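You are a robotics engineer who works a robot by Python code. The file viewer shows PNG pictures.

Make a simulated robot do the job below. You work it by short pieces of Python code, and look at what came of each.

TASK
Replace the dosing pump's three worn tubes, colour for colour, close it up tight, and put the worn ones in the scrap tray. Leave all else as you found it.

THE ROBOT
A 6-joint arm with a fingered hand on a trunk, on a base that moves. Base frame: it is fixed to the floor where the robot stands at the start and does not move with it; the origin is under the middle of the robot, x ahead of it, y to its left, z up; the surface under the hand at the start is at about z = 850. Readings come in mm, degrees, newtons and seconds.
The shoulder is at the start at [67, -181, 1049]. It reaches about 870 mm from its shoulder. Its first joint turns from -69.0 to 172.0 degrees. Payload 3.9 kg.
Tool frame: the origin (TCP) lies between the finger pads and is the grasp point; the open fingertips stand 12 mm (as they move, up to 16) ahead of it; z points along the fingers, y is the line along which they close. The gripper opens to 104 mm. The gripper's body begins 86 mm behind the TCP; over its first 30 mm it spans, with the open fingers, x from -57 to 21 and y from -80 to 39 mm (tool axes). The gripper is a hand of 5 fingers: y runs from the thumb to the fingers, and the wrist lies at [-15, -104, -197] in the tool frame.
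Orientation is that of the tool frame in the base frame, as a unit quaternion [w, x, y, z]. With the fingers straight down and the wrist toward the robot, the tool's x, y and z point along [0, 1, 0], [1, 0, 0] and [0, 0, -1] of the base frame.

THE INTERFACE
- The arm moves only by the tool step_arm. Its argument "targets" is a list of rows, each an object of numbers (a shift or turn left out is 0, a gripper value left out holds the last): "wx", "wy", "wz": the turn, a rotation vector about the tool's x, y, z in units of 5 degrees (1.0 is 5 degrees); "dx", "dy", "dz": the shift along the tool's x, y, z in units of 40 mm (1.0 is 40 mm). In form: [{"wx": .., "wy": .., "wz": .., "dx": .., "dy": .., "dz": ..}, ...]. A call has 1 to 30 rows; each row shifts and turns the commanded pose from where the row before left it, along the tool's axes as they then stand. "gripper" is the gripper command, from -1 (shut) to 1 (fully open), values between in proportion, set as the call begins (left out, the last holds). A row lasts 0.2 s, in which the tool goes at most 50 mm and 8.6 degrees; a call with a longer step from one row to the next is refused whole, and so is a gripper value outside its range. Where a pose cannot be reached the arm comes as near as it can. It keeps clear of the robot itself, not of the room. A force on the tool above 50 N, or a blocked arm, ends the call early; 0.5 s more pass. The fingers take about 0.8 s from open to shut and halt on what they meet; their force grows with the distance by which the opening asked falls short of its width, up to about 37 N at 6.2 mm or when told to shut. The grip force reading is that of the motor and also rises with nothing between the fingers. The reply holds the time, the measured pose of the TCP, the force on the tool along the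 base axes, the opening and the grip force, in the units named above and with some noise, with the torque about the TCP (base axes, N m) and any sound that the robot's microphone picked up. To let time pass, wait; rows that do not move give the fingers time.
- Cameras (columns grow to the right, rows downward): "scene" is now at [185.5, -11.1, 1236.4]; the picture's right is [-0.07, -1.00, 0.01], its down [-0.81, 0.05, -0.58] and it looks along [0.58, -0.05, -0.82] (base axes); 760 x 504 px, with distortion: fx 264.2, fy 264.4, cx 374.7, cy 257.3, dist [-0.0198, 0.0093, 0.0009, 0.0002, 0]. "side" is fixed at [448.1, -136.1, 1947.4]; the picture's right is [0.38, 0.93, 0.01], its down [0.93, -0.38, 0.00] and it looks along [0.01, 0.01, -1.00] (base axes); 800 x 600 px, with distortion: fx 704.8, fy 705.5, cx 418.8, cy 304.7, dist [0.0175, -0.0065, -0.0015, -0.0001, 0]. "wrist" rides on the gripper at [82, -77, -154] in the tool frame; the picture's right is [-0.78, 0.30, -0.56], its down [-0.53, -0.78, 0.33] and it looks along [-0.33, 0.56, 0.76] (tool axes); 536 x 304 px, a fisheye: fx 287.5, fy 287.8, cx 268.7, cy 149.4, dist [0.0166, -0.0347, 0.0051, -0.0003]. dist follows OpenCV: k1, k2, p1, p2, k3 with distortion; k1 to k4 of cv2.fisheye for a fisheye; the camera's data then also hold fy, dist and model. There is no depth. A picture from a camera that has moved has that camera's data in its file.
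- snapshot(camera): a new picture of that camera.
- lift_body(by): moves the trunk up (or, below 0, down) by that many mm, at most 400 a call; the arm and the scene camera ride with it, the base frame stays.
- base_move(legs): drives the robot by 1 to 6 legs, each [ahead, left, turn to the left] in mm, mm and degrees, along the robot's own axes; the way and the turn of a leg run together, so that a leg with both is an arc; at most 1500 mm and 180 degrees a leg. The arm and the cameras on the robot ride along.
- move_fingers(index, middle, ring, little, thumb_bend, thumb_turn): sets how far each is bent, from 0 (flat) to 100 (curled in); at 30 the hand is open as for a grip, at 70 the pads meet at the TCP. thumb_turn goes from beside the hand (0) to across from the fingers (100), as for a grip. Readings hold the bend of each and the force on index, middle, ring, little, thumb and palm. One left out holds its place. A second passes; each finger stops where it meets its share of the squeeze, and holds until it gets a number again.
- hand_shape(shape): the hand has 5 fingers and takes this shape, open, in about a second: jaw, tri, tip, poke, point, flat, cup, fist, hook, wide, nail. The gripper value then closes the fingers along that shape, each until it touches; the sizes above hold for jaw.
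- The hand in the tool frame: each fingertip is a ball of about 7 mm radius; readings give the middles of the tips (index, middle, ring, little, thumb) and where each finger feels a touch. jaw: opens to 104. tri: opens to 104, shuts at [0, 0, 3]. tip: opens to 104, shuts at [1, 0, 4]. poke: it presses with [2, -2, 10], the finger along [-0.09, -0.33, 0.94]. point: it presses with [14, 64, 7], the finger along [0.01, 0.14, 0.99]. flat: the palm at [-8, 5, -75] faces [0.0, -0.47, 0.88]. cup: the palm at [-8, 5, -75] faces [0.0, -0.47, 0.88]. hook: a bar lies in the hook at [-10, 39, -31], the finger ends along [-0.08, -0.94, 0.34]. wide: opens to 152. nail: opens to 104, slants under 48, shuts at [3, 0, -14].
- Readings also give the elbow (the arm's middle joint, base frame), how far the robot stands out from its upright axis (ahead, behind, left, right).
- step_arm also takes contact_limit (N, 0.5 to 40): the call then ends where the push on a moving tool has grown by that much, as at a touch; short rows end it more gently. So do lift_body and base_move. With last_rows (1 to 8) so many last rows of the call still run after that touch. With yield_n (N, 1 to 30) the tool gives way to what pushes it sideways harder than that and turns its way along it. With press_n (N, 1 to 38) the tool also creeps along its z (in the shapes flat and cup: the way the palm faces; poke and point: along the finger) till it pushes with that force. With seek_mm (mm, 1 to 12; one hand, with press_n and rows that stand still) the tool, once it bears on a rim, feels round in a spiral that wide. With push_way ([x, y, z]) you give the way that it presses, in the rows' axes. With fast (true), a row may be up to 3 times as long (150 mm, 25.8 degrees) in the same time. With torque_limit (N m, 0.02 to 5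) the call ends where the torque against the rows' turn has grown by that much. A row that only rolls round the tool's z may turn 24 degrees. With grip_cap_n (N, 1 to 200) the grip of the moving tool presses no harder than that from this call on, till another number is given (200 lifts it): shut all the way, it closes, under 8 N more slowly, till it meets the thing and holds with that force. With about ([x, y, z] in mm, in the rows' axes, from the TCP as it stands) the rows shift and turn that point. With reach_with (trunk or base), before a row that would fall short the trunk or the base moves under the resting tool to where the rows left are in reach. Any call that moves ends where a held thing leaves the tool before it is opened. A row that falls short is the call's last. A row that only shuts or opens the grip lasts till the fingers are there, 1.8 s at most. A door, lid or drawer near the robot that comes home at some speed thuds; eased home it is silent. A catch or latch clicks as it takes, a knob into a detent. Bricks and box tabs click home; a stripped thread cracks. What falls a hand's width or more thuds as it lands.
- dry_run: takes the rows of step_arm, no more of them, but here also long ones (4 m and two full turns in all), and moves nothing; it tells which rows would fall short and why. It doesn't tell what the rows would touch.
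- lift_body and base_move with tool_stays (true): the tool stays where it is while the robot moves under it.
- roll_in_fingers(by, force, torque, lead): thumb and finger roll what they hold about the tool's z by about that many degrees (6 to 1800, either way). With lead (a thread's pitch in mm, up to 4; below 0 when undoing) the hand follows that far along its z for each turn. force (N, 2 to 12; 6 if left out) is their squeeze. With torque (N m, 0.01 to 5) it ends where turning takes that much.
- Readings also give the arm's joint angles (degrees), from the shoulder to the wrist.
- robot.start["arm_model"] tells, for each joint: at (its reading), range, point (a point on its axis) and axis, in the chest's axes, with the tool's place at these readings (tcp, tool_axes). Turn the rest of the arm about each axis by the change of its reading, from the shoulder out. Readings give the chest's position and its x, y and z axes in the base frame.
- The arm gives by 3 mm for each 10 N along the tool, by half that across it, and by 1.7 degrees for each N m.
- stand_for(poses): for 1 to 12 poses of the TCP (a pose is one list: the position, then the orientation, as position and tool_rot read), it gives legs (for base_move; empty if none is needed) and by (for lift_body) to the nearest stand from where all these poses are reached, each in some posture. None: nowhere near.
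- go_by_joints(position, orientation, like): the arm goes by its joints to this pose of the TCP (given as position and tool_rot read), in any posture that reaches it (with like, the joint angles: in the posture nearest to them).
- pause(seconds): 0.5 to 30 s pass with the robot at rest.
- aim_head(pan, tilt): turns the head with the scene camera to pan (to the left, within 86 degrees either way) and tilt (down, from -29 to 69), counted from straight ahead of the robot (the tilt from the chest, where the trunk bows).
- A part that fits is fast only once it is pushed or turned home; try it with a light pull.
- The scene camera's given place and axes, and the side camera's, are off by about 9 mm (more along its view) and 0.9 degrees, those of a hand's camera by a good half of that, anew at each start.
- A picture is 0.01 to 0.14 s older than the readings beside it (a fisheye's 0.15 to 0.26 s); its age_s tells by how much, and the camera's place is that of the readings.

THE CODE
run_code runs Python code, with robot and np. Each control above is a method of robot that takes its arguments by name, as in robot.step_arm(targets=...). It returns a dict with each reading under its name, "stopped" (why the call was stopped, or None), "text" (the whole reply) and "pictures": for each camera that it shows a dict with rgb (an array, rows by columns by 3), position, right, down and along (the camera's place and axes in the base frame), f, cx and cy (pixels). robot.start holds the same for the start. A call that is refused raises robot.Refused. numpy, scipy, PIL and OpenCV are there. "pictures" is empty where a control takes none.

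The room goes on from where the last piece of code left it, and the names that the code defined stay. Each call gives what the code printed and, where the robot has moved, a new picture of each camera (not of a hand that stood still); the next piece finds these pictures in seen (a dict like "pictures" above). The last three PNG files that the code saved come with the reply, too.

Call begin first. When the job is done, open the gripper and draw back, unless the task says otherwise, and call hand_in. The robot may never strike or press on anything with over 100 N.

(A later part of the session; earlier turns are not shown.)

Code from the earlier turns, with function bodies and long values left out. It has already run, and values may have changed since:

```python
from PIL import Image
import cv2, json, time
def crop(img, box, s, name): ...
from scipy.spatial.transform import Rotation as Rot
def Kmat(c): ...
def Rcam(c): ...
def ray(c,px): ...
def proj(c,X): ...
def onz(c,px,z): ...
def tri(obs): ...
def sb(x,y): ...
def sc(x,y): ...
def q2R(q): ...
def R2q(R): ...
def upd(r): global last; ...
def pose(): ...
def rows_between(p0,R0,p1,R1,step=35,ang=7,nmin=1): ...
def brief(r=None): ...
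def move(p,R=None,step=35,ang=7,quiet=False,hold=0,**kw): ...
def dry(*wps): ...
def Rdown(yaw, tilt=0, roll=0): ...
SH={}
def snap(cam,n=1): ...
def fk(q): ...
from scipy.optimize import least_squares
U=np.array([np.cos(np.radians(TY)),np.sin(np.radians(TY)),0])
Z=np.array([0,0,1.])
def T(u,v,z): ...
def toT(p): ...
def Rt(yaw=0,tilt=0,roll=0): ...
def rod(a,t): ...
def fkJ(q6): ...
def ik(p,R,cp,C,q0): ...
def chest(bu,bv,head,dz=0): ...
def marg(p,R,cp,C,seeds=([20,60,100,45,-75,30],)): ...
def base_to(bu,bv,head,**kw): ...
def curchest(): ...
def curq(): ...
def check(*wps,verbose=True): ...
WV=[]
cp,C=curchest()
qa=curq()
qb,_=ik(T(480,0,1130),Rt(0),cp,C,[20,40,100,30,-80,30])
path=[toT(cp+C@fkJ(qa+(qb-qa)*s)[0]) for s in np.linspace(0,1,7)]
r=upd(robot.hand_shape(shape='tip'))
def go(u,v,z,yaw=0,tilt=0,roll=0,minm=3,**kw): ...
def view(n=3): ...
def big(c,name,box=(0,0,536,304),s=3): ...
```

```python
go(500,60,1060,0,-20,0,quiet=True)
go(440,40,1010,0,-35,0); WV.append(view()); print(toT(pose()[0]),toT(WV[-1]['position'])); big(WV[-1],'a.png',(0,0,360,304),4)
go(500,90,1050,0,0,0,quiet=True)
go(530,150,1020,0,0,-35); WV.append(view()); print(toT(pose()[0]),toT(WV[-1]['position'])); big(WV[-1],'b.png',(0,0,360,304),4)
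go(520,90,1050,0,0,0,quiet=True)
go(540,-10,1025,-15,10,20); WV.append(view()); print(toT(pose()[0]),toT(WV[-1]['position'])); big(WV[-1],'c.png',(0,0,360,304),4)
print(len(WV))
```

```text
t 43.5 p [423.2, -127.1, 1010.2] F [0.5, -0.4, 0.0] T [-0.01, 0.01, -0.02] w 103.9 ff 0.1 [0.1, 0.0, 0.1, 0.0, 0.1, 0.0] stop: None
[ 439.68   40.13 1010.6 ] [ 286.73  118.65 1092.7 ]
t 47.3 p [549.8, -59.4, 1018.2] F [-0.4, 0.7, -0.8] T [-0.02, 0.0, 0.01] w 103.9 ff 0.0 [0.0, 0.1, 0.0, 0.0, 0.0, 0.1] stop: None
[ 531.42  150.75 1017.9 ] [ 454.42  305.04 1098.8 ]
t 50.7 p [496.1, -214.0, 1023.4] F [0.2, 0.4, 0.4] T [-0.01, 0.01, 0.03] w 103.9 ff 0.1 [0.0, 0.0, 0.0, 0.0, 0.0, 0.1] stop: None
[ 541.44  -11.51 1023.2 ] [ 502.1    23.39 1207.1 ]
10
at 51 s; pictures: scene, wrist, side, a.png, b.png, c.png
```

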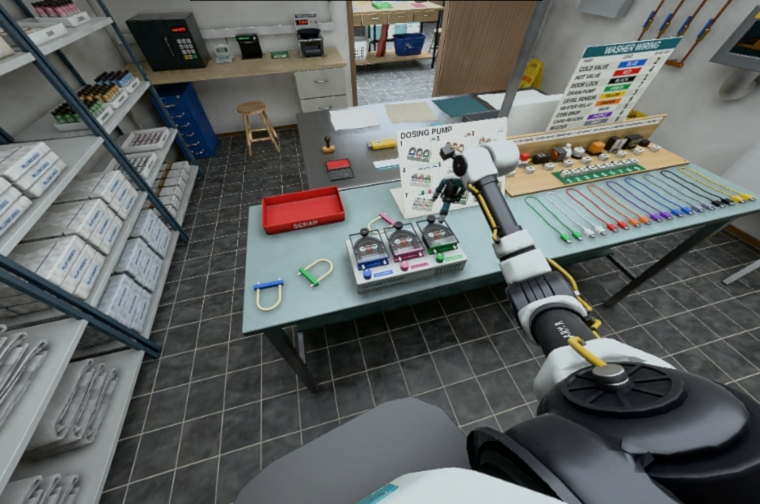

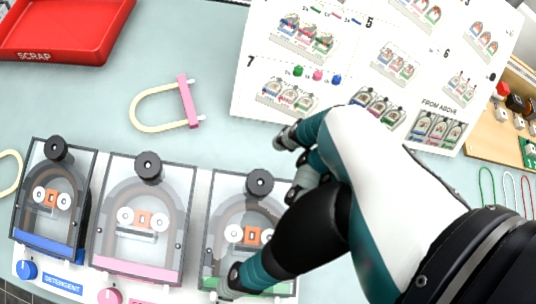

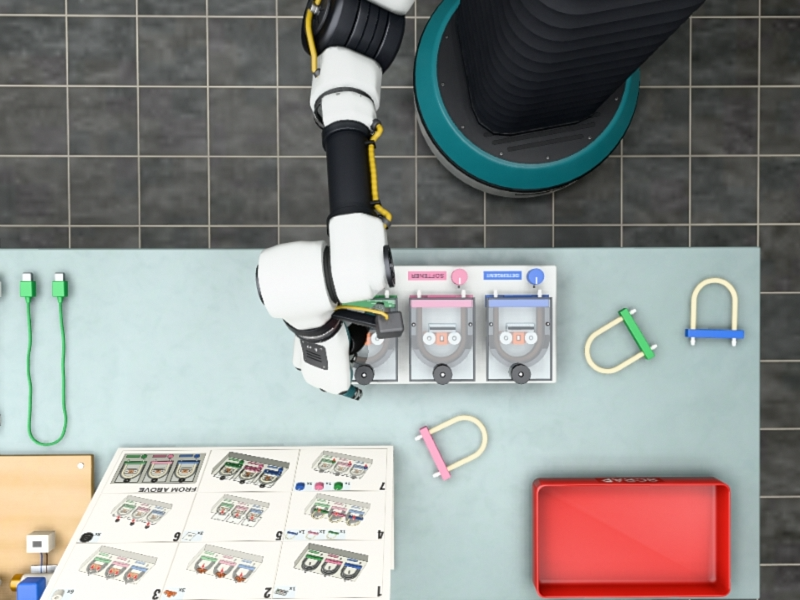

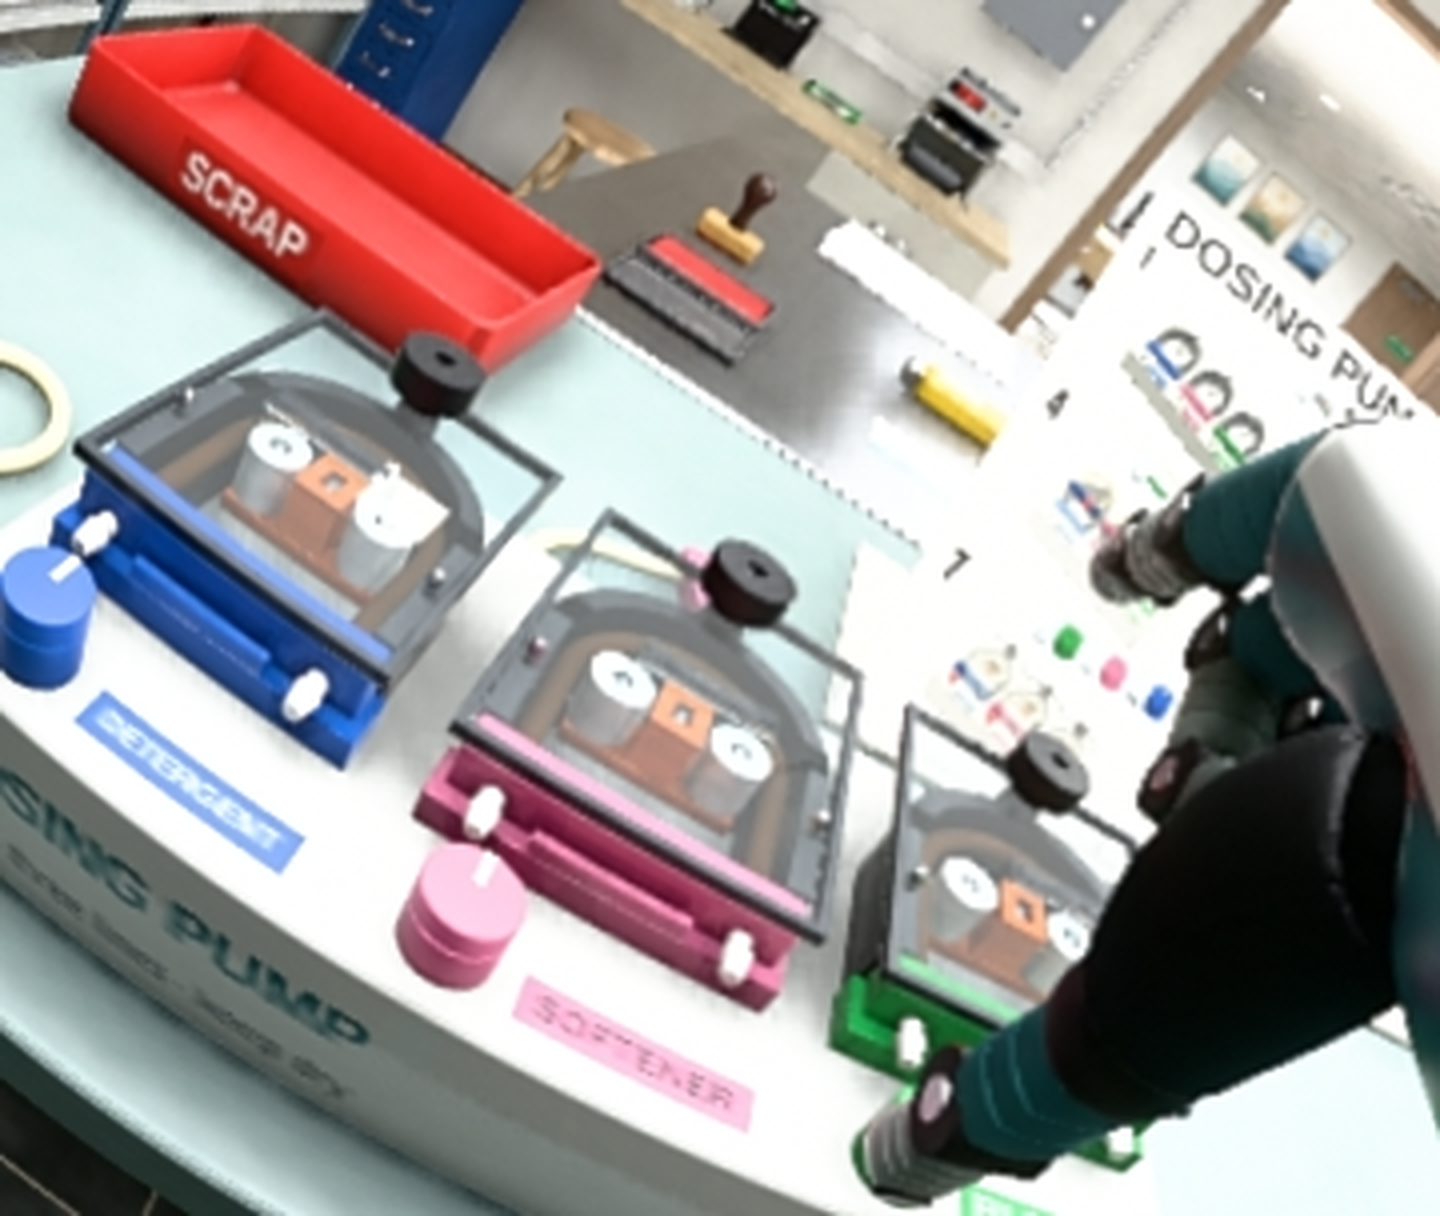

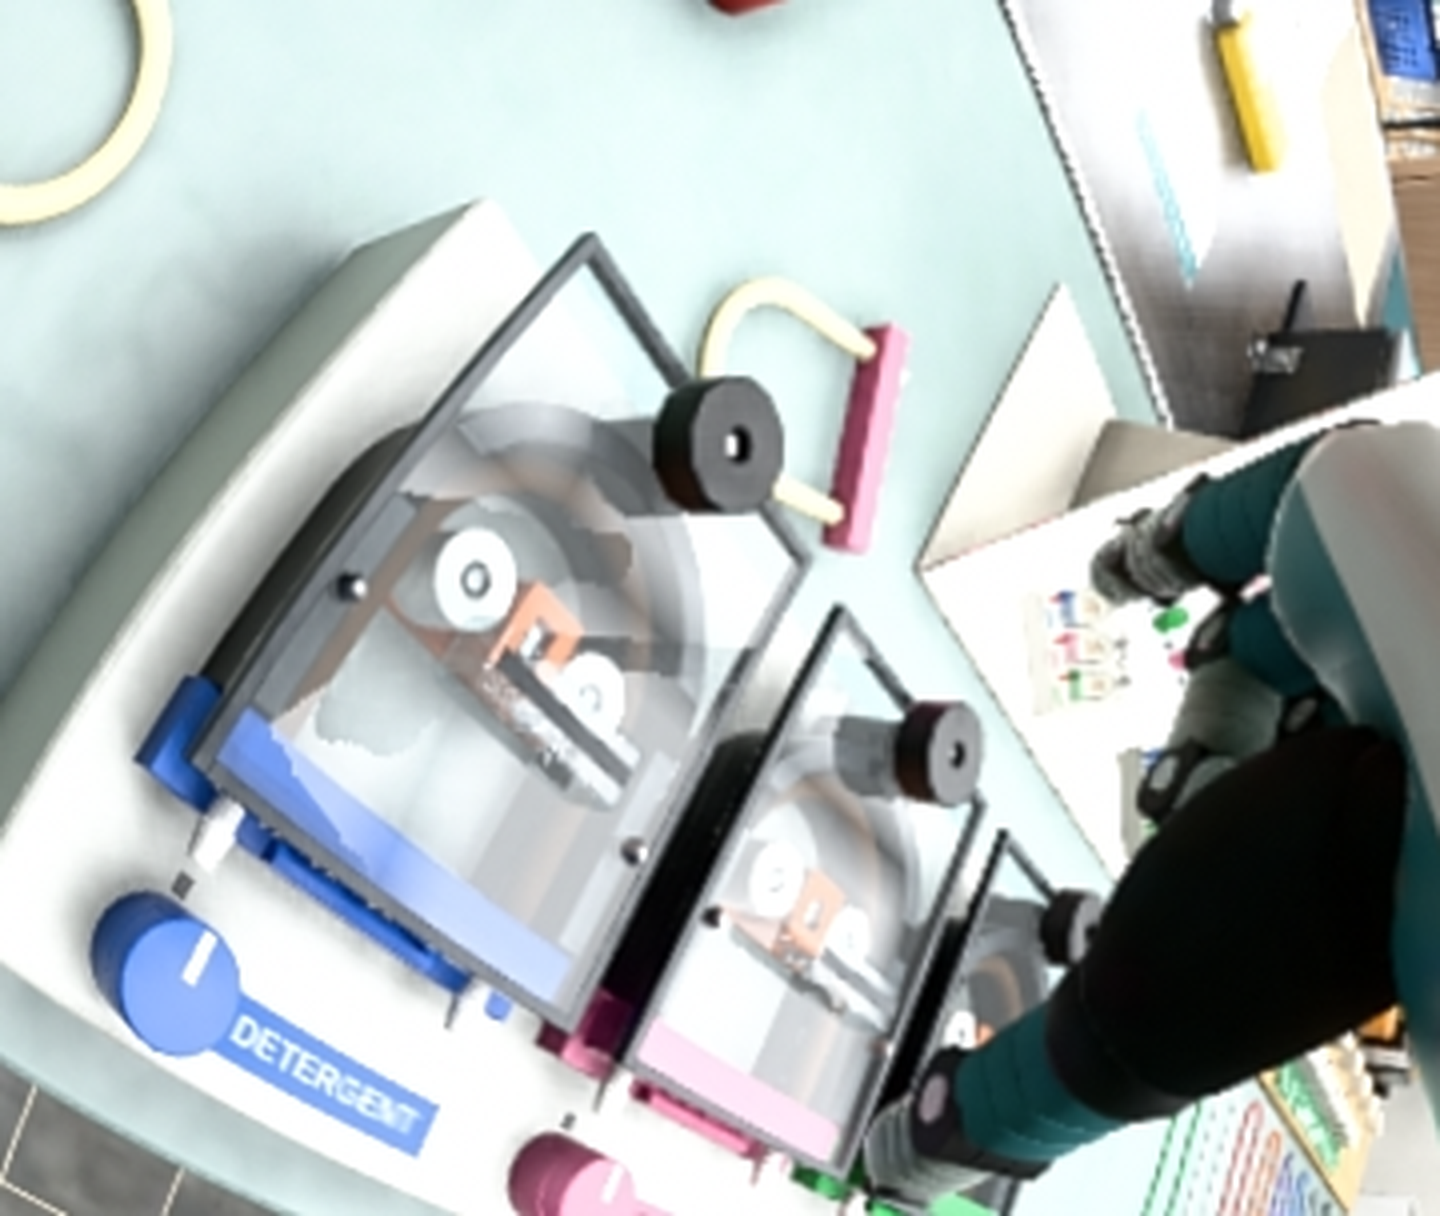

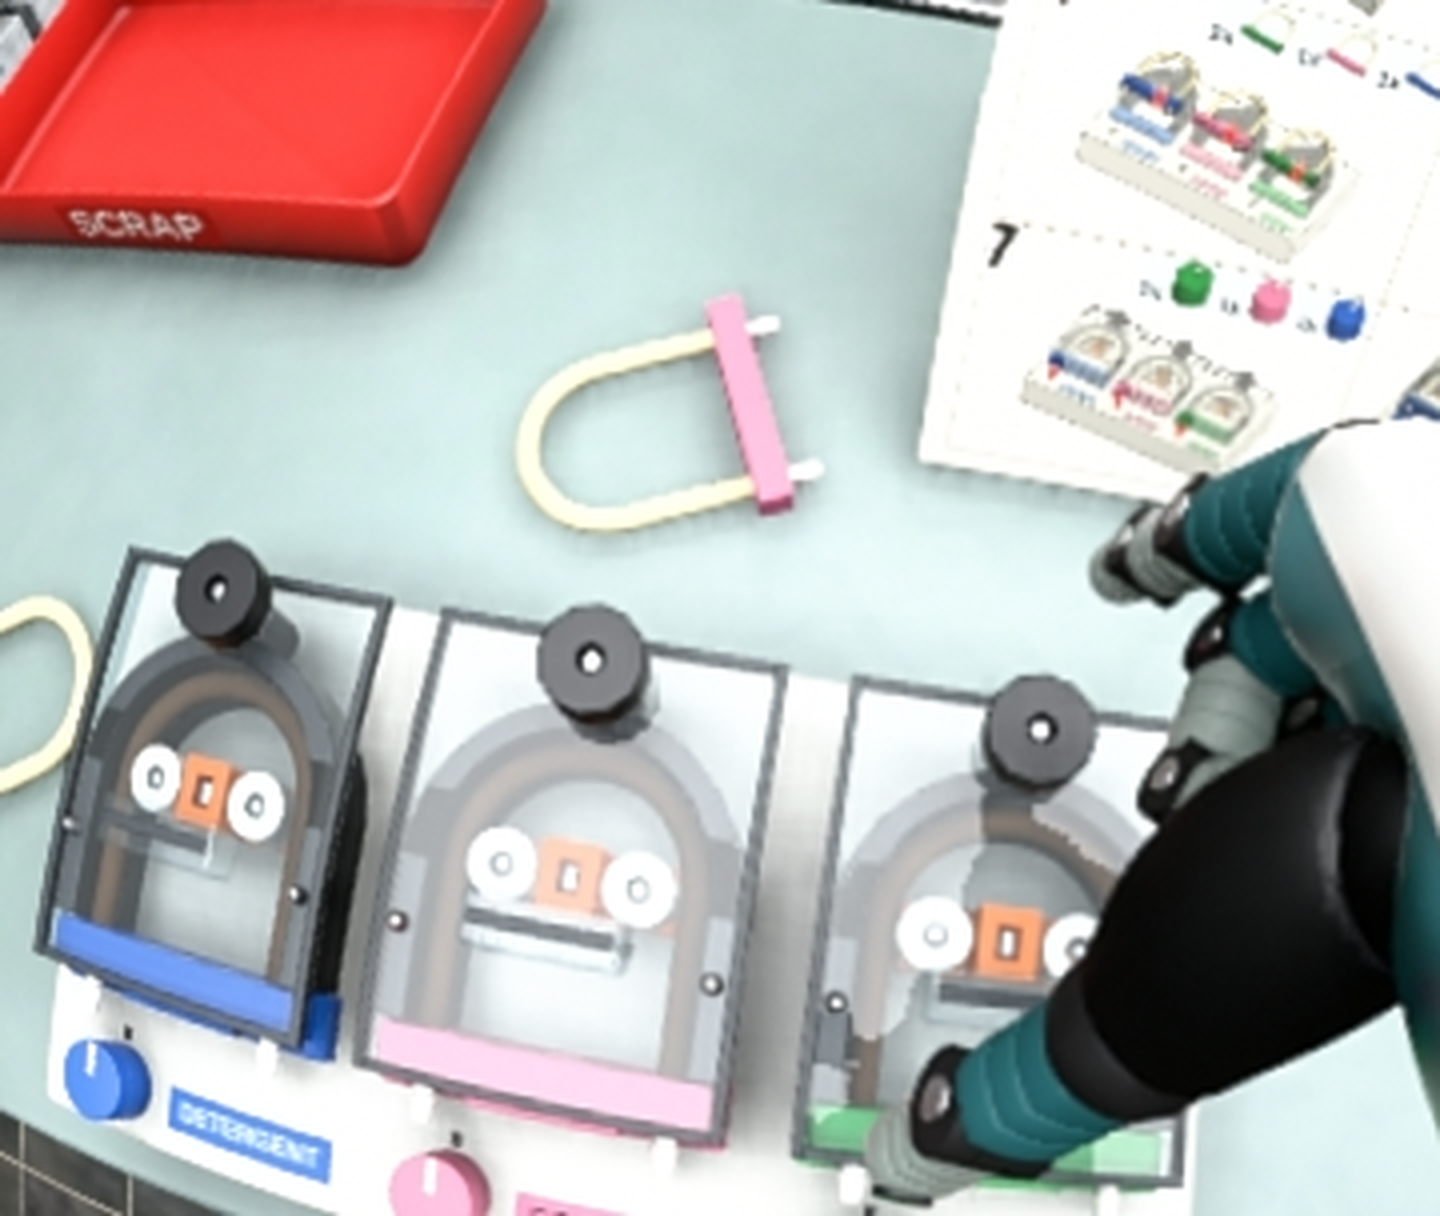

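```python
raw={
2:"nutB 217 90;nutP 541 324;nutG 924 590;covB_BL 141 33;covB_BR 359 192;covB_FR 45 558;covP_BL 410 231;covP_BR 702 434;covP_FL 99 603;covP_FR 444 857;covG_BL 765 479;covG_BR 1054 676;covG_FL 520 905;covG_FR 897 1093;pinB_R 126 407;pinP_L 216 478;pinP_R 508 689;pinG_L 625 763;pinG_R 933 941;rollB_L 42 238;rollB_R 125 311;rollP_L 344 481;rollP_R 468 570;rollG_L 740 748;rollG_R 870 823;knobP 101 787;knobG 532 1078",
3:"nutB 520 350;nutP 912 614;covB_BL 389 254;covB_BR 686 459;covB_FL 78 640;covB_FR 429 895;covP_BL 750 502;covP_BR 1046 698;covP_FL 505 940;covG_BL 1100 734;pinB_L 193 514;pinB_R 491 723;pinP_L 610 797;pinP_R 924 969;pinG_L 1263 1126;rollB_L 323 512;rollB_R 450 600;rollP_L 728 777;knobB 86 828;knobP 523 1112",
4:"nutB 903 605;covB_BL 742 495;covB_BR 1036 686;covB_FL 499 923;covB_FR 877 1111;covP_BL 1089 724;pinB_L 603 782;pinB_R 913 956;pinP_L 1014 1007;pinP_R 1252 1114;rollB_L 720 767;knobB 516 1098",
5:"nutB 961 474;nutP 1071 872;covB_FL 539 348;covB_BL 930 353;covB_BR 1006 646;covB_FR 587 699;covP_FL 603 779;covP_BL 1027 712;covP_FR 706 1178;pinB_L 679 363;pinB_R 732 657;pinP_L 757 776;pinP_R 847 1108;rollB_L 750 452;rollB_R 778 577;rollP_L 845 855;rollP_R 883 999;knobB 421 440;knobP 484 893",
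6:"nutB 785 30;nutP 1002 412;covB_FL 326 104;covB_BR 893 187;covB_FR 478 416;covP_FL 514 483;covP_BL 927 249;covP_FR 721 811;covG_FL 759 873;covG_BL 1134 618;pinB_L 461 47;pinB_R 599 314;pinP_L 659 420;pinP_R 833 710;pinG_L 897 809;rollB_L 568 90;rollB_R 629 206;rollP_L 772 460;rollP_R 848 587;rollG_L 996 828;rollG_R 1064 931;knobB 260 245;knobP 455 626;knobG 702 990",
7:"nutB 443 361;nutP 756 568;nutG 1057 764;covB_FL 80 443;covB_BL 324 315;covB_BR 556 476;covB_FR 386 679;covP_FL 453 724;covP_BL 610 514;covP_BR 859 678;covP_FR 824 931;covG_BL 911 710;covG_FL 882 968;rollB_L 281 446;rollP_L 624 679;rollP_R 742 751;rollG_L 969 882;knobB 47 585;knobP 472 889",
8:"nutB 738 444;nutP 957 753;covB_BL 591 238;covB_BR 808 561;covB_FL 198 760;covB_FR 572 1027;covP_BL 840 609;covP_FL 622 1062;covP_FR 842 1175;covG_BL 1003 834;pinB_L 352 587;pinB_R 635 851;pinP_L 712 916;rollB_L 475 580;rollB_R 590 694;rollP_L 776 877;knobB 175 988",
9:"nutB 217 588;nutP 591 658;nutG 1041 729;covB_BL 133 552;covB_BR 388 602;covB_FL 39 948;covB_FR 298 1042;covP_BL 446 612;covP_BR 784 668;covP_FL 360 1060;covP_FR 722 1141;covG_BL 857 682;covG_FL 799 1154;covG_FR 1177 1181;pinB_L 69 822;pinB_R 299 894;pinP_L 398 920;pinP_R 712 984;pinG_L 836 1001;rollB_L 156 777;rollB_R 255 804;rollP_L 501 862;rollP_R 638 887;rollG_L 935 934;knobB 100 1077"}
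OBS={}
for i,s in raw.items():
    for it in s.split(';'):
        n,x,y=it.split(); OBS.setdefault(n,[]).append((i,(float(x)/4-.5,float(y)/4-.5)))
OBS={k:v for k,v in OBS.items() if len(v)>=2}
def adj(c,x):
    c=dict(c);R=Rcam(c); c['position']=np.array(c['position'])+R@np.array(x[:3]); R=R@Rot.from_rotvec(np.radians(x[3:6])).as_matrix()
    c['right'],c['down'],c['along']=R.T; return c
names=list(OBS); X0=np.array([tri([(WV[i],p) for i,p in OBS[n]])[0] for n in names]); views=sorted(raw)
byview={i:([k for k,n in enumerate(names) for j,p in OBS[n] if j==i],np.array([p for n in names for j,p in OBS[n] if j==i])) for i in views}
def resid(x,sp=0.4,sa=0.1):
    he=x[:6]; dv=x[6:6+6*len(views)].reshape(-1,6); X=x[6+6*len(views):].reshape(-1,3); out=[]
    for a,i in enumerate(views):
        c=adj(WV[i],he+dv[a]); ks,px=byview[i]; out.append(((proj(c,X[ks])-px)/0.35).ravel())
    out.append((dv/np.array([sp]*3+[sa]*3)).ravel()); out.append(he/np.array([4,4,4,.5,.5,.5]))
    return np.concatenate(out)
sol=least_squares(resid,np.r_[np.zeros(6+6*len(views)),X0.ravel()],loss='soft_l1',f_scale=2)
HE=sol.x[:6]; DV=sol.x[6:6+6*len(views)].reshape(-1,6); XX=sol.x[6+6*len(views):].reshape(-1,3)
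cov=np.linalg.inv(sol.jac.T@sol.jac); print('HE',HE,'+-',np.sqrt(np.diag(cov))[:6]); print(DV); print('rms',np.sqrt(np.mean(sol.fun**2)))
PTS=dict(zip(names,XX))
for n in sorted(names): print(n,toT(PTS[n]),len(OBS[n]))
for a,i in enumerate(views): WV[i]['fit']=HE+DV[a]
```

```text
HE [ 6.06 -2.23 -7.11  0.34  0.05 -0.02] +- [0.75 0.8  1.25 0.13 0.12 0.13]
[[ 0.22  0.41  0.1  -0.1  -0.05 -0.09]
 [ 0.28 -0.11  0.92  0.09  0.   -0.07]
 [ 0.62  0.11  0.36 -0.    0.2  -0.01]
 [ 0.16 -0.39 -0.17  0.23  0.03 -0.01]
 [ 0.01  0.08 -0.28 -0.01 -0.02  0.02]
 [-0.24 -0.07 -0.35  0.04 -0.12  0.08]
 [-0.45 -0.04 -0.14 -0.15  0.07  0.02]
 [-0.57 -0.01 -0.19 -0.04 -0.08  0.07]]
rms 8.959129450702298
covB_BL [587.34 244.21 938.98] 7
covB_BR [587.24 153.23 938.9 ] 8
covB_FL [471.03 244.47 938.94] 7
covB_FR [470.92 152.74 938.33] 8
covG_BL [587.39  24.95 937.25] 6
covG_FL [470.45  25.31 937.91] 4
covG_FR [471.55 -64.94 941.72] 2
covP_BL [587.4  134.81 938.25] 8
covP_BR [587.78  43.91 937.53] 4
covP_FL [470.81 135.02 937.95] 7
covP_FR [471.06  43.3  939.03] 6
knobB [440.35 224.86 928.76] 7
knobG [440.29   6.47 930.73] 2
knobP [440.74 115.24 929.18] 5
nutB [577.63 198.65 953.52] 8
nutG [577.23 -19.95 953.19] 3
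nutP [577.46  89.61 953.76] 7
pinB_L [507.75 238.91 940.54] 6
pinB_R [507.71 158.72 939.97] 7
pinG_L [505.82  20.02 948.16] 4
pinP_L [507.81 129.59 939.37] 7
pinP_R [507.66  49.36 940.2 ] 6
rollB_L [527.65 216.62 932.42] 8
rollB_R [528.03 181.13 932.08] 6
rollG_L [527.44  -2.02 932.34] 4
rollG_R [527.18 -36.88 934.96] 2
rollP_L [527.89 107.47 931.99] 7
rollP_R [527.73  71.35 932.49] 5
at 51 s; pictures: none, as the robot has not moved
```

```python
def report():
    bad=[]
    for a,i in enumerate(views):
        c=adj(WV[i],HE+DV[a]); ks,px=byview[i]; e=proj(c,XX[ks])-px
        for k,ee in zip(ks,e):
            if np.linalg.norm(ee)>1.2: bad.append((names[k],i)); print(names[k],i,ee)
    return bad
bad=report()
OBS['pinG_L']=[o for o in OBS['pinG_L'] if o[0]!=3]
OBS['pinG_R']=[(2,(933/4-.5,941/4-.5)),(3,(1263/4-.5,1126/4-.5))]
names=list(OBS); X0=np.array([tri([(WV[i],p) for i,p in OBS[n]])[0] for n in names])
byview={i:([k for k,n in enumerate(names) for j,p in OBS[n] if j==i],np.array([p for n in names for j,p in OBS[n] if j==i])) for i in views}
sol=least_squares(resid,np.r_[np.zeros(6+6*len(views)),X0.ravel()],loss='soft_l1',f_scale=2)
HE=sol.x[:6]; DV=sol.x[6:6+6*len(views)].reshape(-1,6); XX=sol.x[6+6*len(views):].reshape(-1,3)
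cov=np.linalg.inv(sol.jac.T@sol.jac); print('HE',HE,'+-',np.sqrt(np.diag(cov))[:6]); print(DV); print('rms',np.sqrt(np.mean(sol.fun**2)))
report()
PTS=dict(zip(names,XX))
for n in sorted(names): print(n,toT(PTS[n]),len(OBS[n]))
for a,i in enumerate(views): WV[i]['fit']=HE+DV[a]
def W(c): return adj(c,c.get('fit',HE))
def overlay(c,box,s,name,pts=(),lines=(),gamma=1.0):
    x0,y0,x1,y1=box
    a=np.asarray(c['rgb'])
    if gamma!=1: a=(255*(a/255.)**gamma).astype(np.uint8)
    im=np.array(Image.fromarray(a).crop(box).resize((int((x1-x0)*s),int((y1-y0)*s)),Image.LANCZOS))
    f=lambda q:(q+.5-[x0,y0])*s
    for p in pts:
        q=f(proj(c,p)[0]); cv2.drawMarker(im,(int(q[0]),int(q[1])),(255,0,0),cv2.MARKER_CROSS,12,1)
    for L in lines:
        q=f(proj(c,L)); cv2.polylines(im,[(q*16).astype(np.int32)],False,(255,0,0),1,cv2.LINE_AA,4)
    Image.fromarray(im).save(name)
c=WV[3]; tp,tR=c['tool']
def sph(c,p,r):
    d=p-c['position']; d/=np.linalg.norm(d); a=np.cross(d,[0,0,1.]); a/=np.linalg.norm(a); b=np.cross(d,a)
    return np.array([p+r*(a*np.cos(t)+b*np.sin(t)) for t in np.linspace(0,2*np.pi,30)])
cw=adj(c,HE)
overlay(cw,(180,100,340,304),6,'a.png',lines=[sph(cw,tp+tR@c['tips'][k],7) for k in (0,4)])
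```

```text
pinG_L 3 [-55.06 -24.85]
pinG_L 6 [0.19 2.35]
covG_FL 7 [1.2  1.15]
pinG_L 9 [-0.33  1.98]
knobB 9 [-1.39  0.19]
HE [ 6.02 -2.55 -7.29  0.31  0.08 -0.03] +- [0.75 0.8  1.24 0.13 0.12 0.13]
[[ 0.19  0.48  0.05 -0.1  -0.04 -0.08]
 [ 0.33 -0.17  0.6   0.06  0.03 -0.07]
 [ 0.58  0.1   0.36  0.    0.2  -0.01]
 [ 0.17 -0.39 -0.15  0.23  0.04 -0.02]
 [-0.01  0.09 -0.18 -0.01 -0.03  0.03]
 [-0.25 -0.04 -0.33  0.06 -0.13  0.07]
 [-0.44 -0.01 -0.14 -0.15  0.07  0.02]
 [-0.54 -0.06 -0.15 -0.04 -0.1   0.06]]
rms 0.8902541125121727
covG_FL 7 [1.08 1.21]
knobB 9 [-1.4   0.17]
covB_BL [587.48 244.32 939.  ] 7
covB_BR [587.34 153.29 938.98] 8
covB_FL [471.11 244.62 938.98] 7
covB_FR [470.98 152.83 938.41] 8
covG_BL [587.44  24.96 937.45] 6
covG_FL [470.51  25.37 937.86] 4
covG_FR [471.62 -65.18 941.28] 2
covP_BL [587.5  134.85 938.34] 8
covP_BR [587.82  43.89 937.75] 4
covP_FL [470.86 135.11 938.04] 7
covP_FR [471.1   43.36 939.15] 6
knobB [440.4  224.99 928.8 ] 7
knobG [440.3    6.48 930.46] 2
knobP [440.74 115.31 929.33] 5
nutB [577.74 198.74 953.58] 8
nutG [577.38 -19.96 953.26] 3
nutP [577.54  89.66 953.9 ] 7
pinB_L [507.84 239.05 940.57] 6
pinB_R [507.78 158.8  940.05] 7
pinG_L [507.81  19.92 940.23] 3
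pinG_R [507.86 -60.71 939.66] 2
pinP_L [507.87 129.66 939.47] 7
pinP_R [507.69  49.39 940.4 ] 6
rollB_L [527.75 216.72 932.46] 8
rollB_R [528.12 181.21 932.14] 6
rollG_L [527.54  -2.01 932.37] 4
rollG_R [527.35 -36.99 934.66] 2
rollP_L [527.96 107.51 932.1 ] 7
rollP_R [527.82  71.4  932.54] 5
at 51 s; pictures: a.png
```

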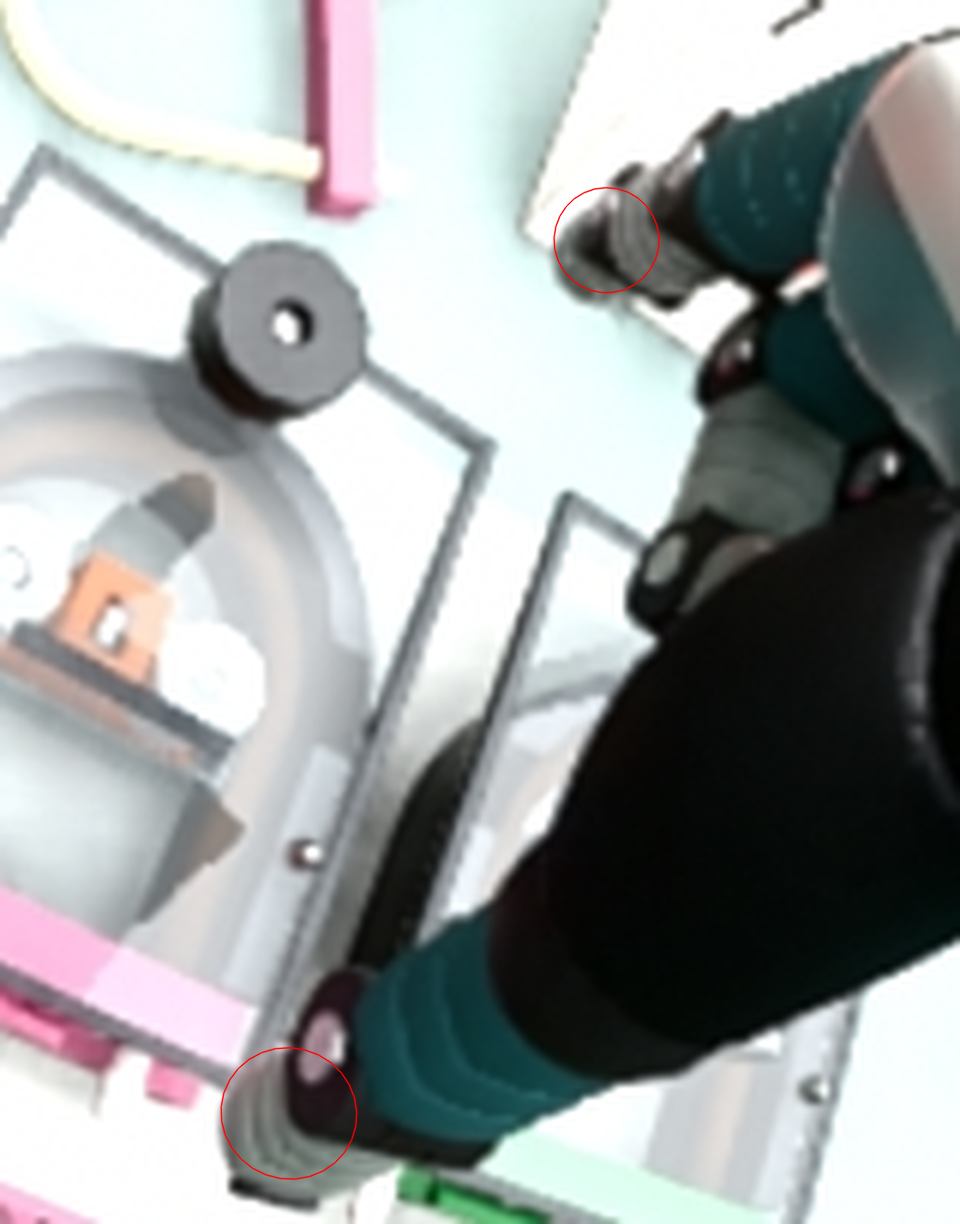

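```python
HV={'B':198.9,'P':89.45,'G':-20.1}
def rect_view(c,center,half,name=None,s=10,gamma=1.0,lines=(),pts=()):
    # virtual pinhole view aimed at center, with base z up in the picture (or +u up when looking down)
    o=np.array(c['position']); d=np.array(center)-o; dist=np.linalg.norm(d); d/=dist
    up=U-d*(U@d) if abs(d[2])>0.75 else Z-d*d[2]; up/=np.linalg.norm(up); rt=np.cross(d,up)
    hx,hy=half if hasattr(half,'__len__') else (half,half)
    xs=(np.arange(int(2*hx*s))+.5)/s-hx; ys=(np.arange(int(2*hy*s))+.5)/s-hy
    G=np.array(center)+xs[None,:,None]*rt-ys[:,None,None]*up
    q=proj(c,G.reshape(-1,3)).reshape(len(ys),len(xs),2).astype(np.float32)
    a=(255*(np.asarray(c['rgb'])/255.)**gamma).astype(np.uint8)
    im=cv2.remap(a,q[...,0],q[...,1],cv2.INTER_LANCZOS4)
    def f(X):
        X=np.atleast_2d(X)-o; k=dist/(X@d); return np.stack([((X@rt)*k+hx)*s,(-(X@up)*k+hy)*s],1)
    for L in lines: cv2.polylines(im,[((f(np.array(L))-.5)*16).astype(np.int32)],False,(255,0,0),1,cv2.LINE_AA,4)
    for p in pts:
        qq=f(p)[0]; cv2.drawMarker(im,(int(qq[0]),int(qq[1])),(255,0,0),cv2.MARKER_CROSS,10,1)
    if name: Image.fromarray(im).save(name)
    return im
def tile(ims,ncol,name):
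    h=max(i.shape[0] for i in ims);w=max(i.shape[1] for i in ims); nr=-(-len(ims)//ncol)
    out=np.zeros((nr*(h+4),ncol*(w+4),3),np.uint8)
    for k,i in enumerate(ims): out[(k//ncol)*(h+4):(k//ncol)*(h+4)+i.shape[0],(k%ncol)*(w+4):(k%ncol)*(w+4)+i.shape[1]]=i
    Image.fromarray(out).save(name)
ims=[]
for i,h in [(2,'P'),(3,'B'),(5,'B'),(6,'P'),(6,'B'),(7,'P'),(7,'B'),(8,'B'),(9,'P')]:
    ims.append(rect_view(W(WV[i]),T(513,HV[h],945),(32,26),s=8,gamma=2.0)); print(i,h,toT(W(WV[i])['position'])-[513,HV[h],945])
tile(ims,3,'a.png')
```

```text
2 P [-78.71 -48.88 232.75]
3 B [-70.63 -48.29 232.83]
5 B [-103.23 -107.28  247.59]
6 P [-29.82  12.75 267.93]
6 B [-29.82 -96.7  267.93]
7 P [-232.38   28.59  155.47]
7 B [-232.38  -80.86  155.47]
8 B [-59.07 111.21 161.98]
9 P [-10.85 -69.82 270.93]
at 51 s; pictures: a.png
```

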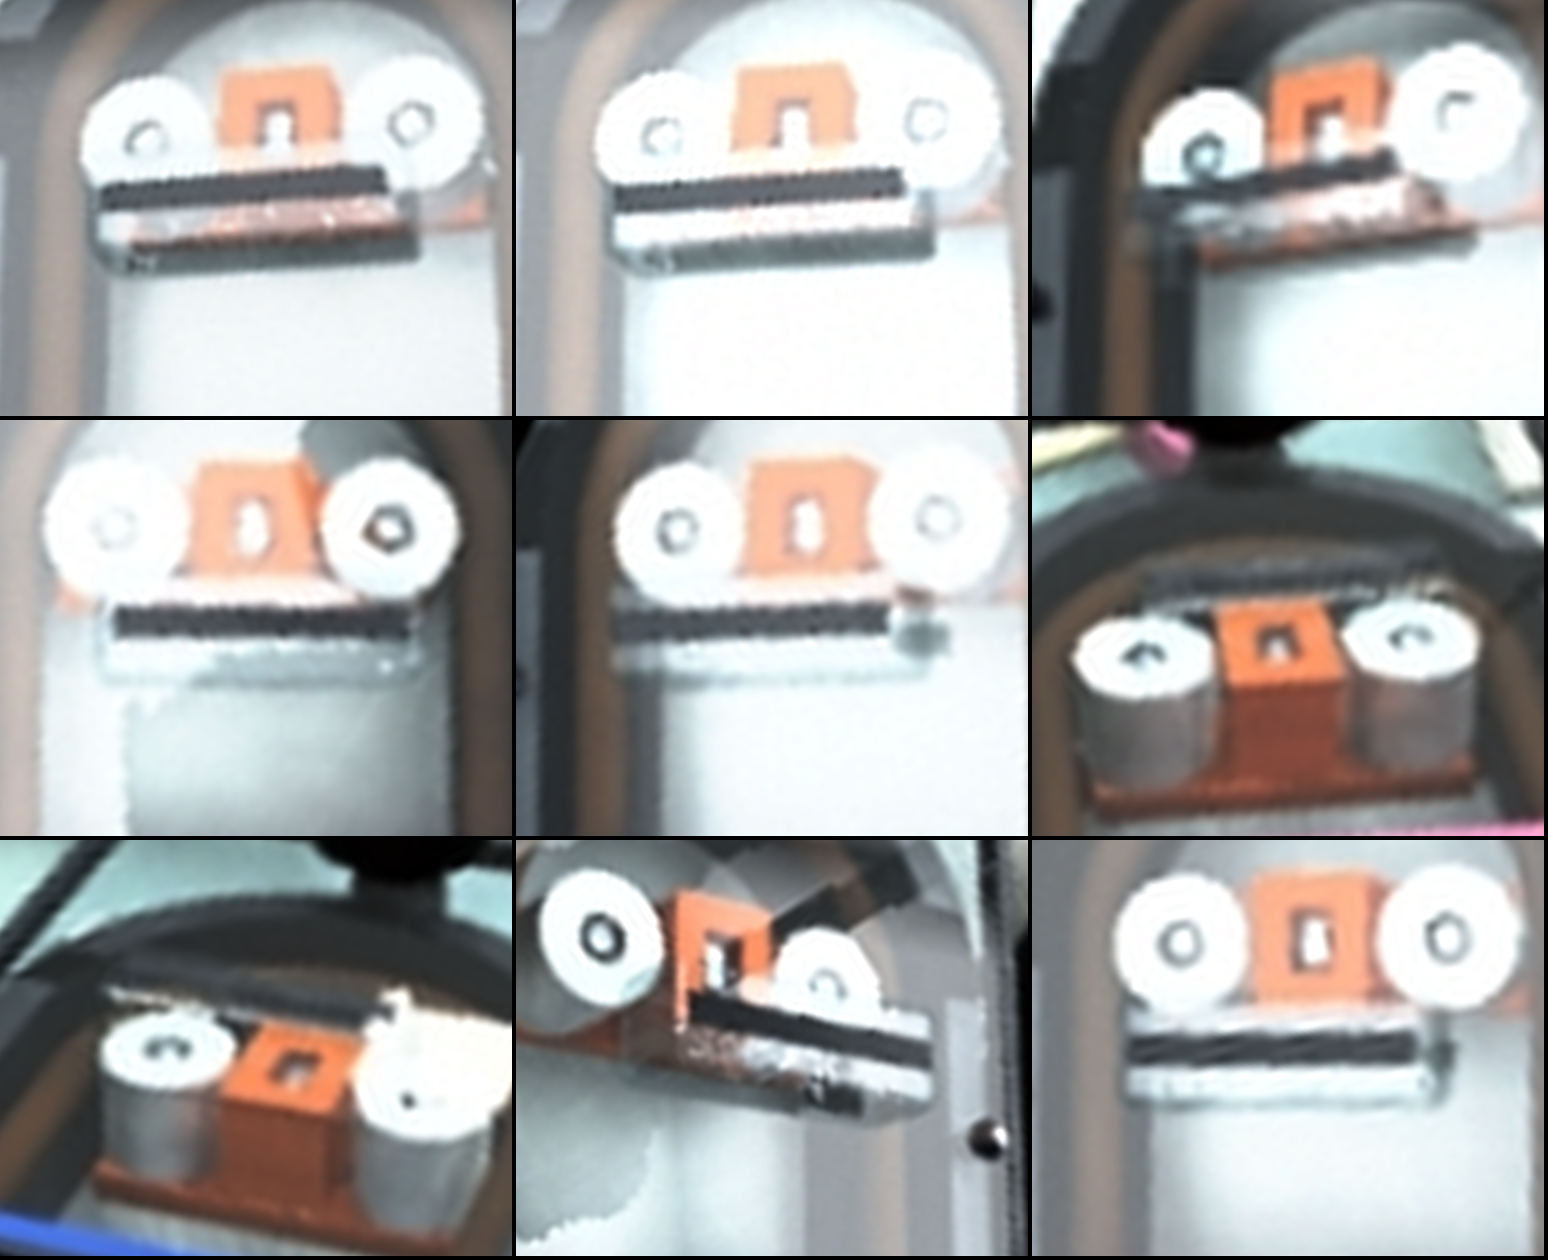

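```python
def rv_px(c,center,half,s,XY):
    o=np.array(c['position']); d=np.array(center)-o; d/=np.linalg.norm(d)
    up=U-d*(U@d) if abs(d[2])>0.75 else Z-d*d[2]; up/=np.linalg.norm(up); rt=np.cross(d,up)
    hx,hy=half if hasattr(half,'__len__') else (half,half)
    return tuple(proj(c,np.array(center)+(XY[0]/s-hx)*rt-(XY[1]/s-hy)*up)[0])
def o_(i,h,k,XY):
    c=W(WV[i]); return (c,rv_px(c,T(513,HV[h],945),(32,26),8,(XY[0]-(k%3)*516,XY[1]-(k//3)*420)))
for nm,ob in {'B L':[o_(3,'B',1,(613,198)),o_(6,'B',4,(612,628)),o_(8,'B',7,(692,1003))],
 'B R':[o_(3,'B',1,(905,181)),o_(6,'B',4,(890,620)),o_(8,'B',7,(932,1058)),o_(5,'B',2,(1397,158))],
 'P L':[o_(2,'P',0,(100,197)),o_(6,'P',3,(113,622)),o_(9,'P',8,(1128,1048)),o_(7,'P',5,(1140,575))],
 'P R':[o_(2,'P',0,(388,179)),o_(6,'P',3,(410,622)),o_(9,'P',8,(1416,1048)),o_(7,'P',5,(1445,557))]}.items():
    X,e=tri(ob); print(nm,toT(X),e)
def p4(i,x,y): return (W(WV[i]),(x/4-.5,y/4-.5))
for nm,ob in {'barP backL':[p4(2,143,570),p4(6,566,462),p4(5,652,783),p4(9,382,1017),p4(3,546,895)],
 'barP backR':[p4(2,459,801),p4(5,747,1153),p4(9,714,1092),p4(3,887,1080),p4(8,839,1132)],
 'barP frontL':[p4(2,117,604),p4(6,526,484),p4(5,613,789),p4(9,373,1053),p4(3,523,935)],
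 'barP frontR':[p4(2,440,840),p4(5,710,1162),p4(9,708,1129)],
 'markP':[p4(2,145,752),p4(3,541,1053),p4(5,539,890),p4(6,509,593),p4(9,457,1139),p4(8,568,1121)],
 'markB':[p4(3,131,790),p4(4,535,1038),p4(5,470,468),p4(6,320,233),p4(9,128,1033),p4(8,183,883)],
 'sheet corner':[p4(2,842,371),p4(3,1070,552),p4(8,919,570),p4(9,920,459)],
 'nipP L':[p4(2,128,702),p4(3,538,1020),p4(5,556,853),p4(6,507,562),p4(7,474,832)],
 }.items():
    X,e=tri(ob); print(nm,toT(X),e)
ims=[rect_view(W(WV[7]),T(475,HV['P'],925),(60,35),s=12,gamma=0.8),rect_view(W(WV[7]),T(475,HV['B'],925),(60,35),s=12,gamma=0.7)]
tile(ims,1,'a.png')
```

```text
B L [512.74 216.63 954.58] [0.2, 0.2, 0.2]
B R [512.62 180.72 954.48] [0.2, 0.3, 0.2, 0.6]
P L [512.71 107.29 954.28] [0.3, 0.2, 0.1, 0.4]
P R [512.43  71.   954.55] [0.4, 0.4, 0.3, 1.0]
barP backL [483.43 132.31 935.03] [0.2, 1.0, 0.5, 0.6, 0.8]
barP backR [482.25  46.13 935.3 ] [0.5, 0.9, 0.3, 0.8, 0.4]
barP frontL [473.53 132.65 936.13] [0.3, 0.9, 0.0, 0.3, 0.5]
barP frontR [473.2   46.27 937.83] [0.5, 0.4, 0.2]
markP [454.66 115.34 911.87] [0.2, 0.1, 1.1, 0.4, 0.5, 0.5]
markB [454.67 224.76 912.34] [0.3, 0.1, 0.3, 0.2, 0.5, 0.4]
sheet corner [698.41  17.59 853.16] [0.3, 0.4, 0.2, 0.4]
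nipP L [459.57 120.97 925.45] [0.5, 0.6, 0.8, 0.5, 0.8]
at 51 s; pictures: a.png
```

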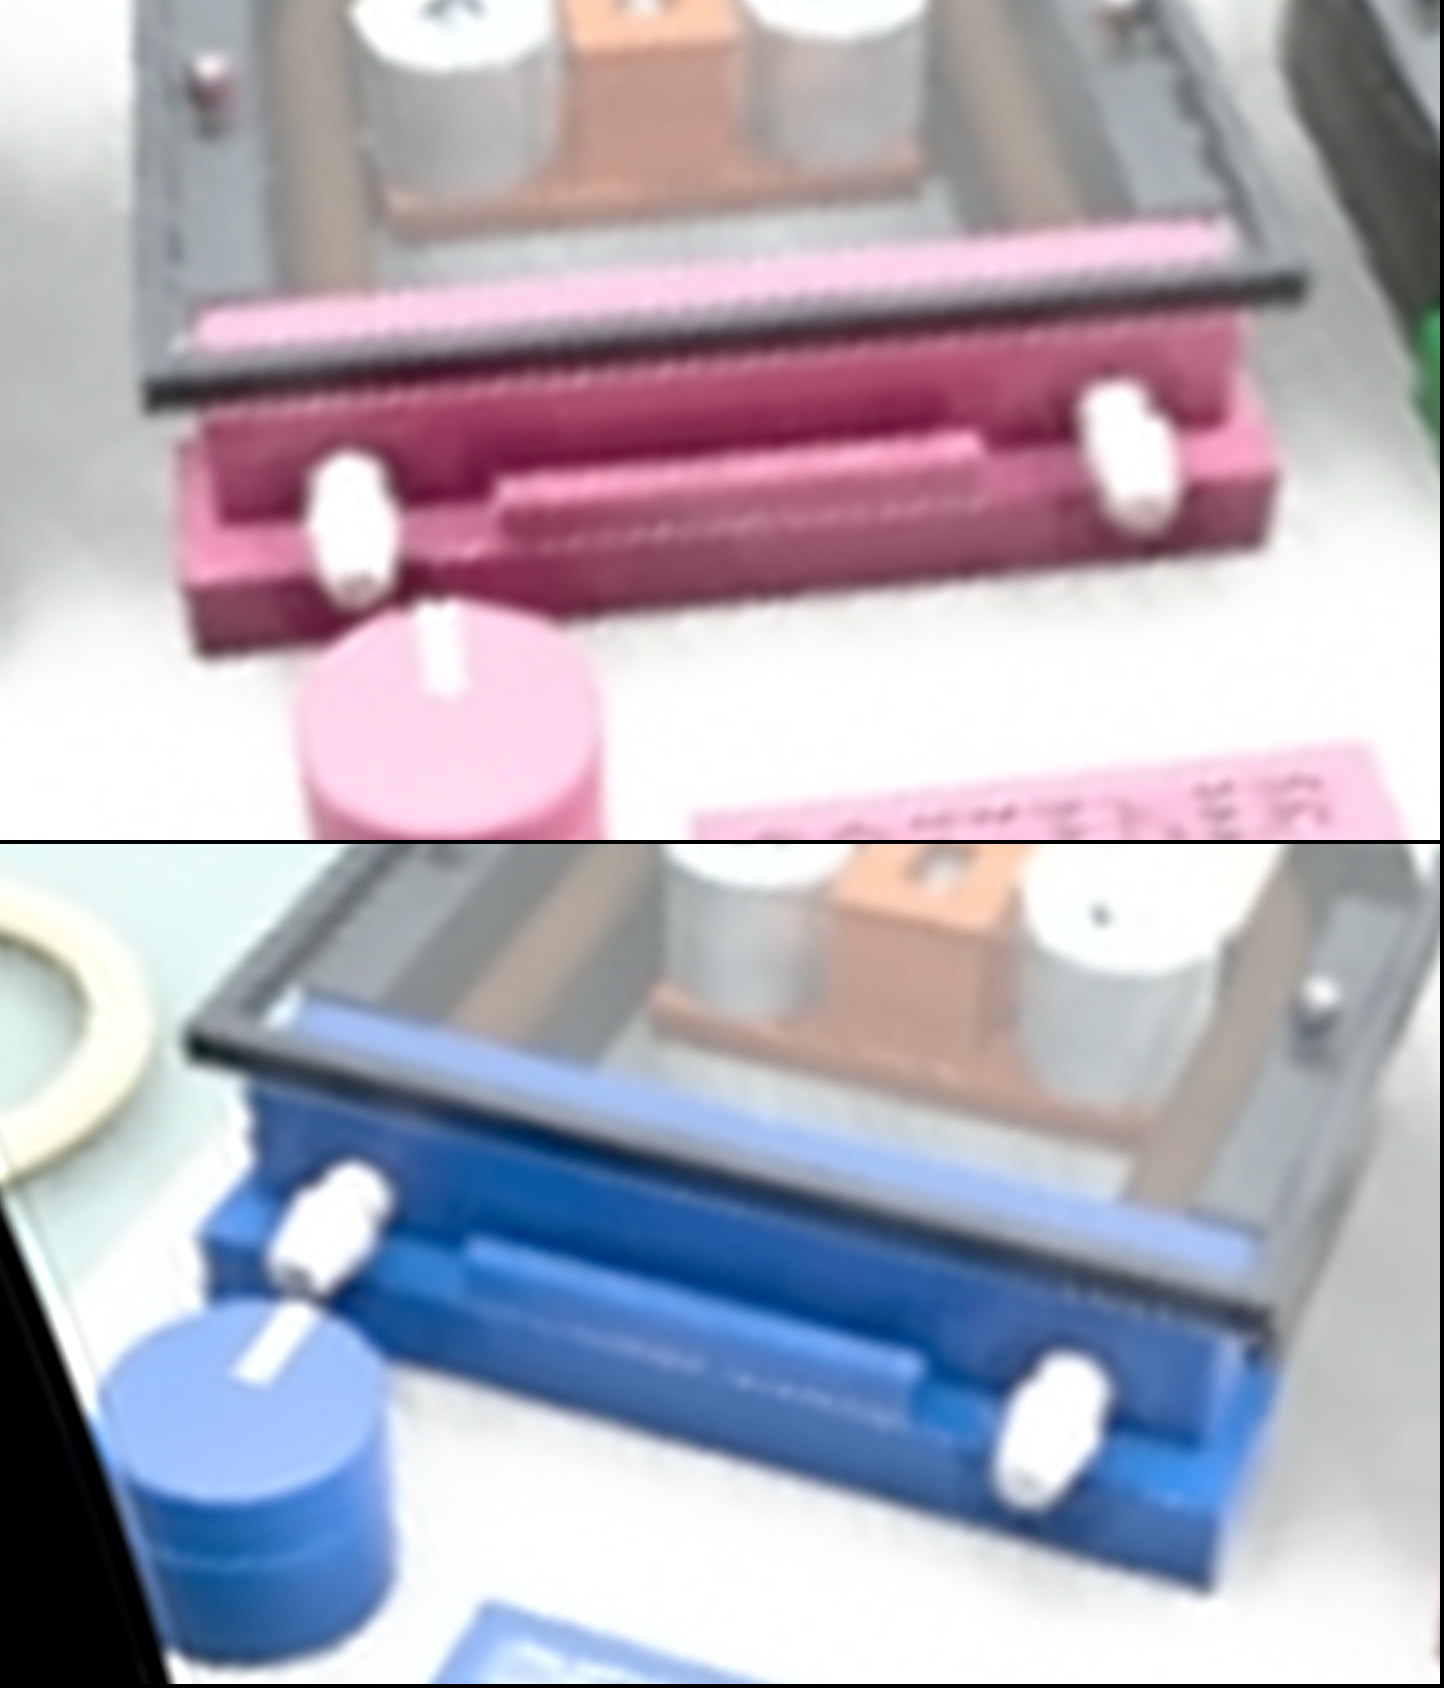

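```python
go(540,89,1040,0,quiet=True)
def grip(g,n=1,**kw):
    return upd(robot.step_arm(targets=[dict(dx=0,gripper=float(g))]+[dict(dx=0)]*(n-1),**kw))
def gw(w): return w/104*2-1
TIPS={}
for sh in ['tri','nail','tip']:
    upd(robot.hand_shape(shape=sh))
    for w in (60,45,36,27,20,12,4):
        r=grip(gw(w),3); f=np.array(r['fingertips']); TIPS[sh,w]=f
        print(sh,w,r['gripper_width'],'idx',f[0],'mid',f[1],'ring',f[2],'th',f[4])
        if w==27: c=snap('wrist'); SH[sh]=c
tile([np.array(Image.fromarray(SH[s]['rgb']).crop((180,90,380,304)).resize((600,642),Image.LANCZOS)) for s in ['tri','nail','tip']],3,'a.png')
```

```text
Traceback (most recent call last):
  File "code21", line 10, in <module>
    r=grip(gw(w),3); f=np.array(r['fingertips']); TIPS[sh,w]=f
  File "code21", line 4, in grip
    return upd(robot.step_arm(targets=[dict(dx=0,gripper=float(g))]+[dict(dx=0)]*(n-1),**kw))
               ~~~~~~~~~~~~~~^^^^^^^^^^^^^^^^^^^^^^^^^^^^^^^^^^^^^^^^^^^^^^^^^^^^^^^^^^^^^^^
Refused: a row must be an object with the names that the interface gives
at 54 s; pictures: scene, wrist, side
```

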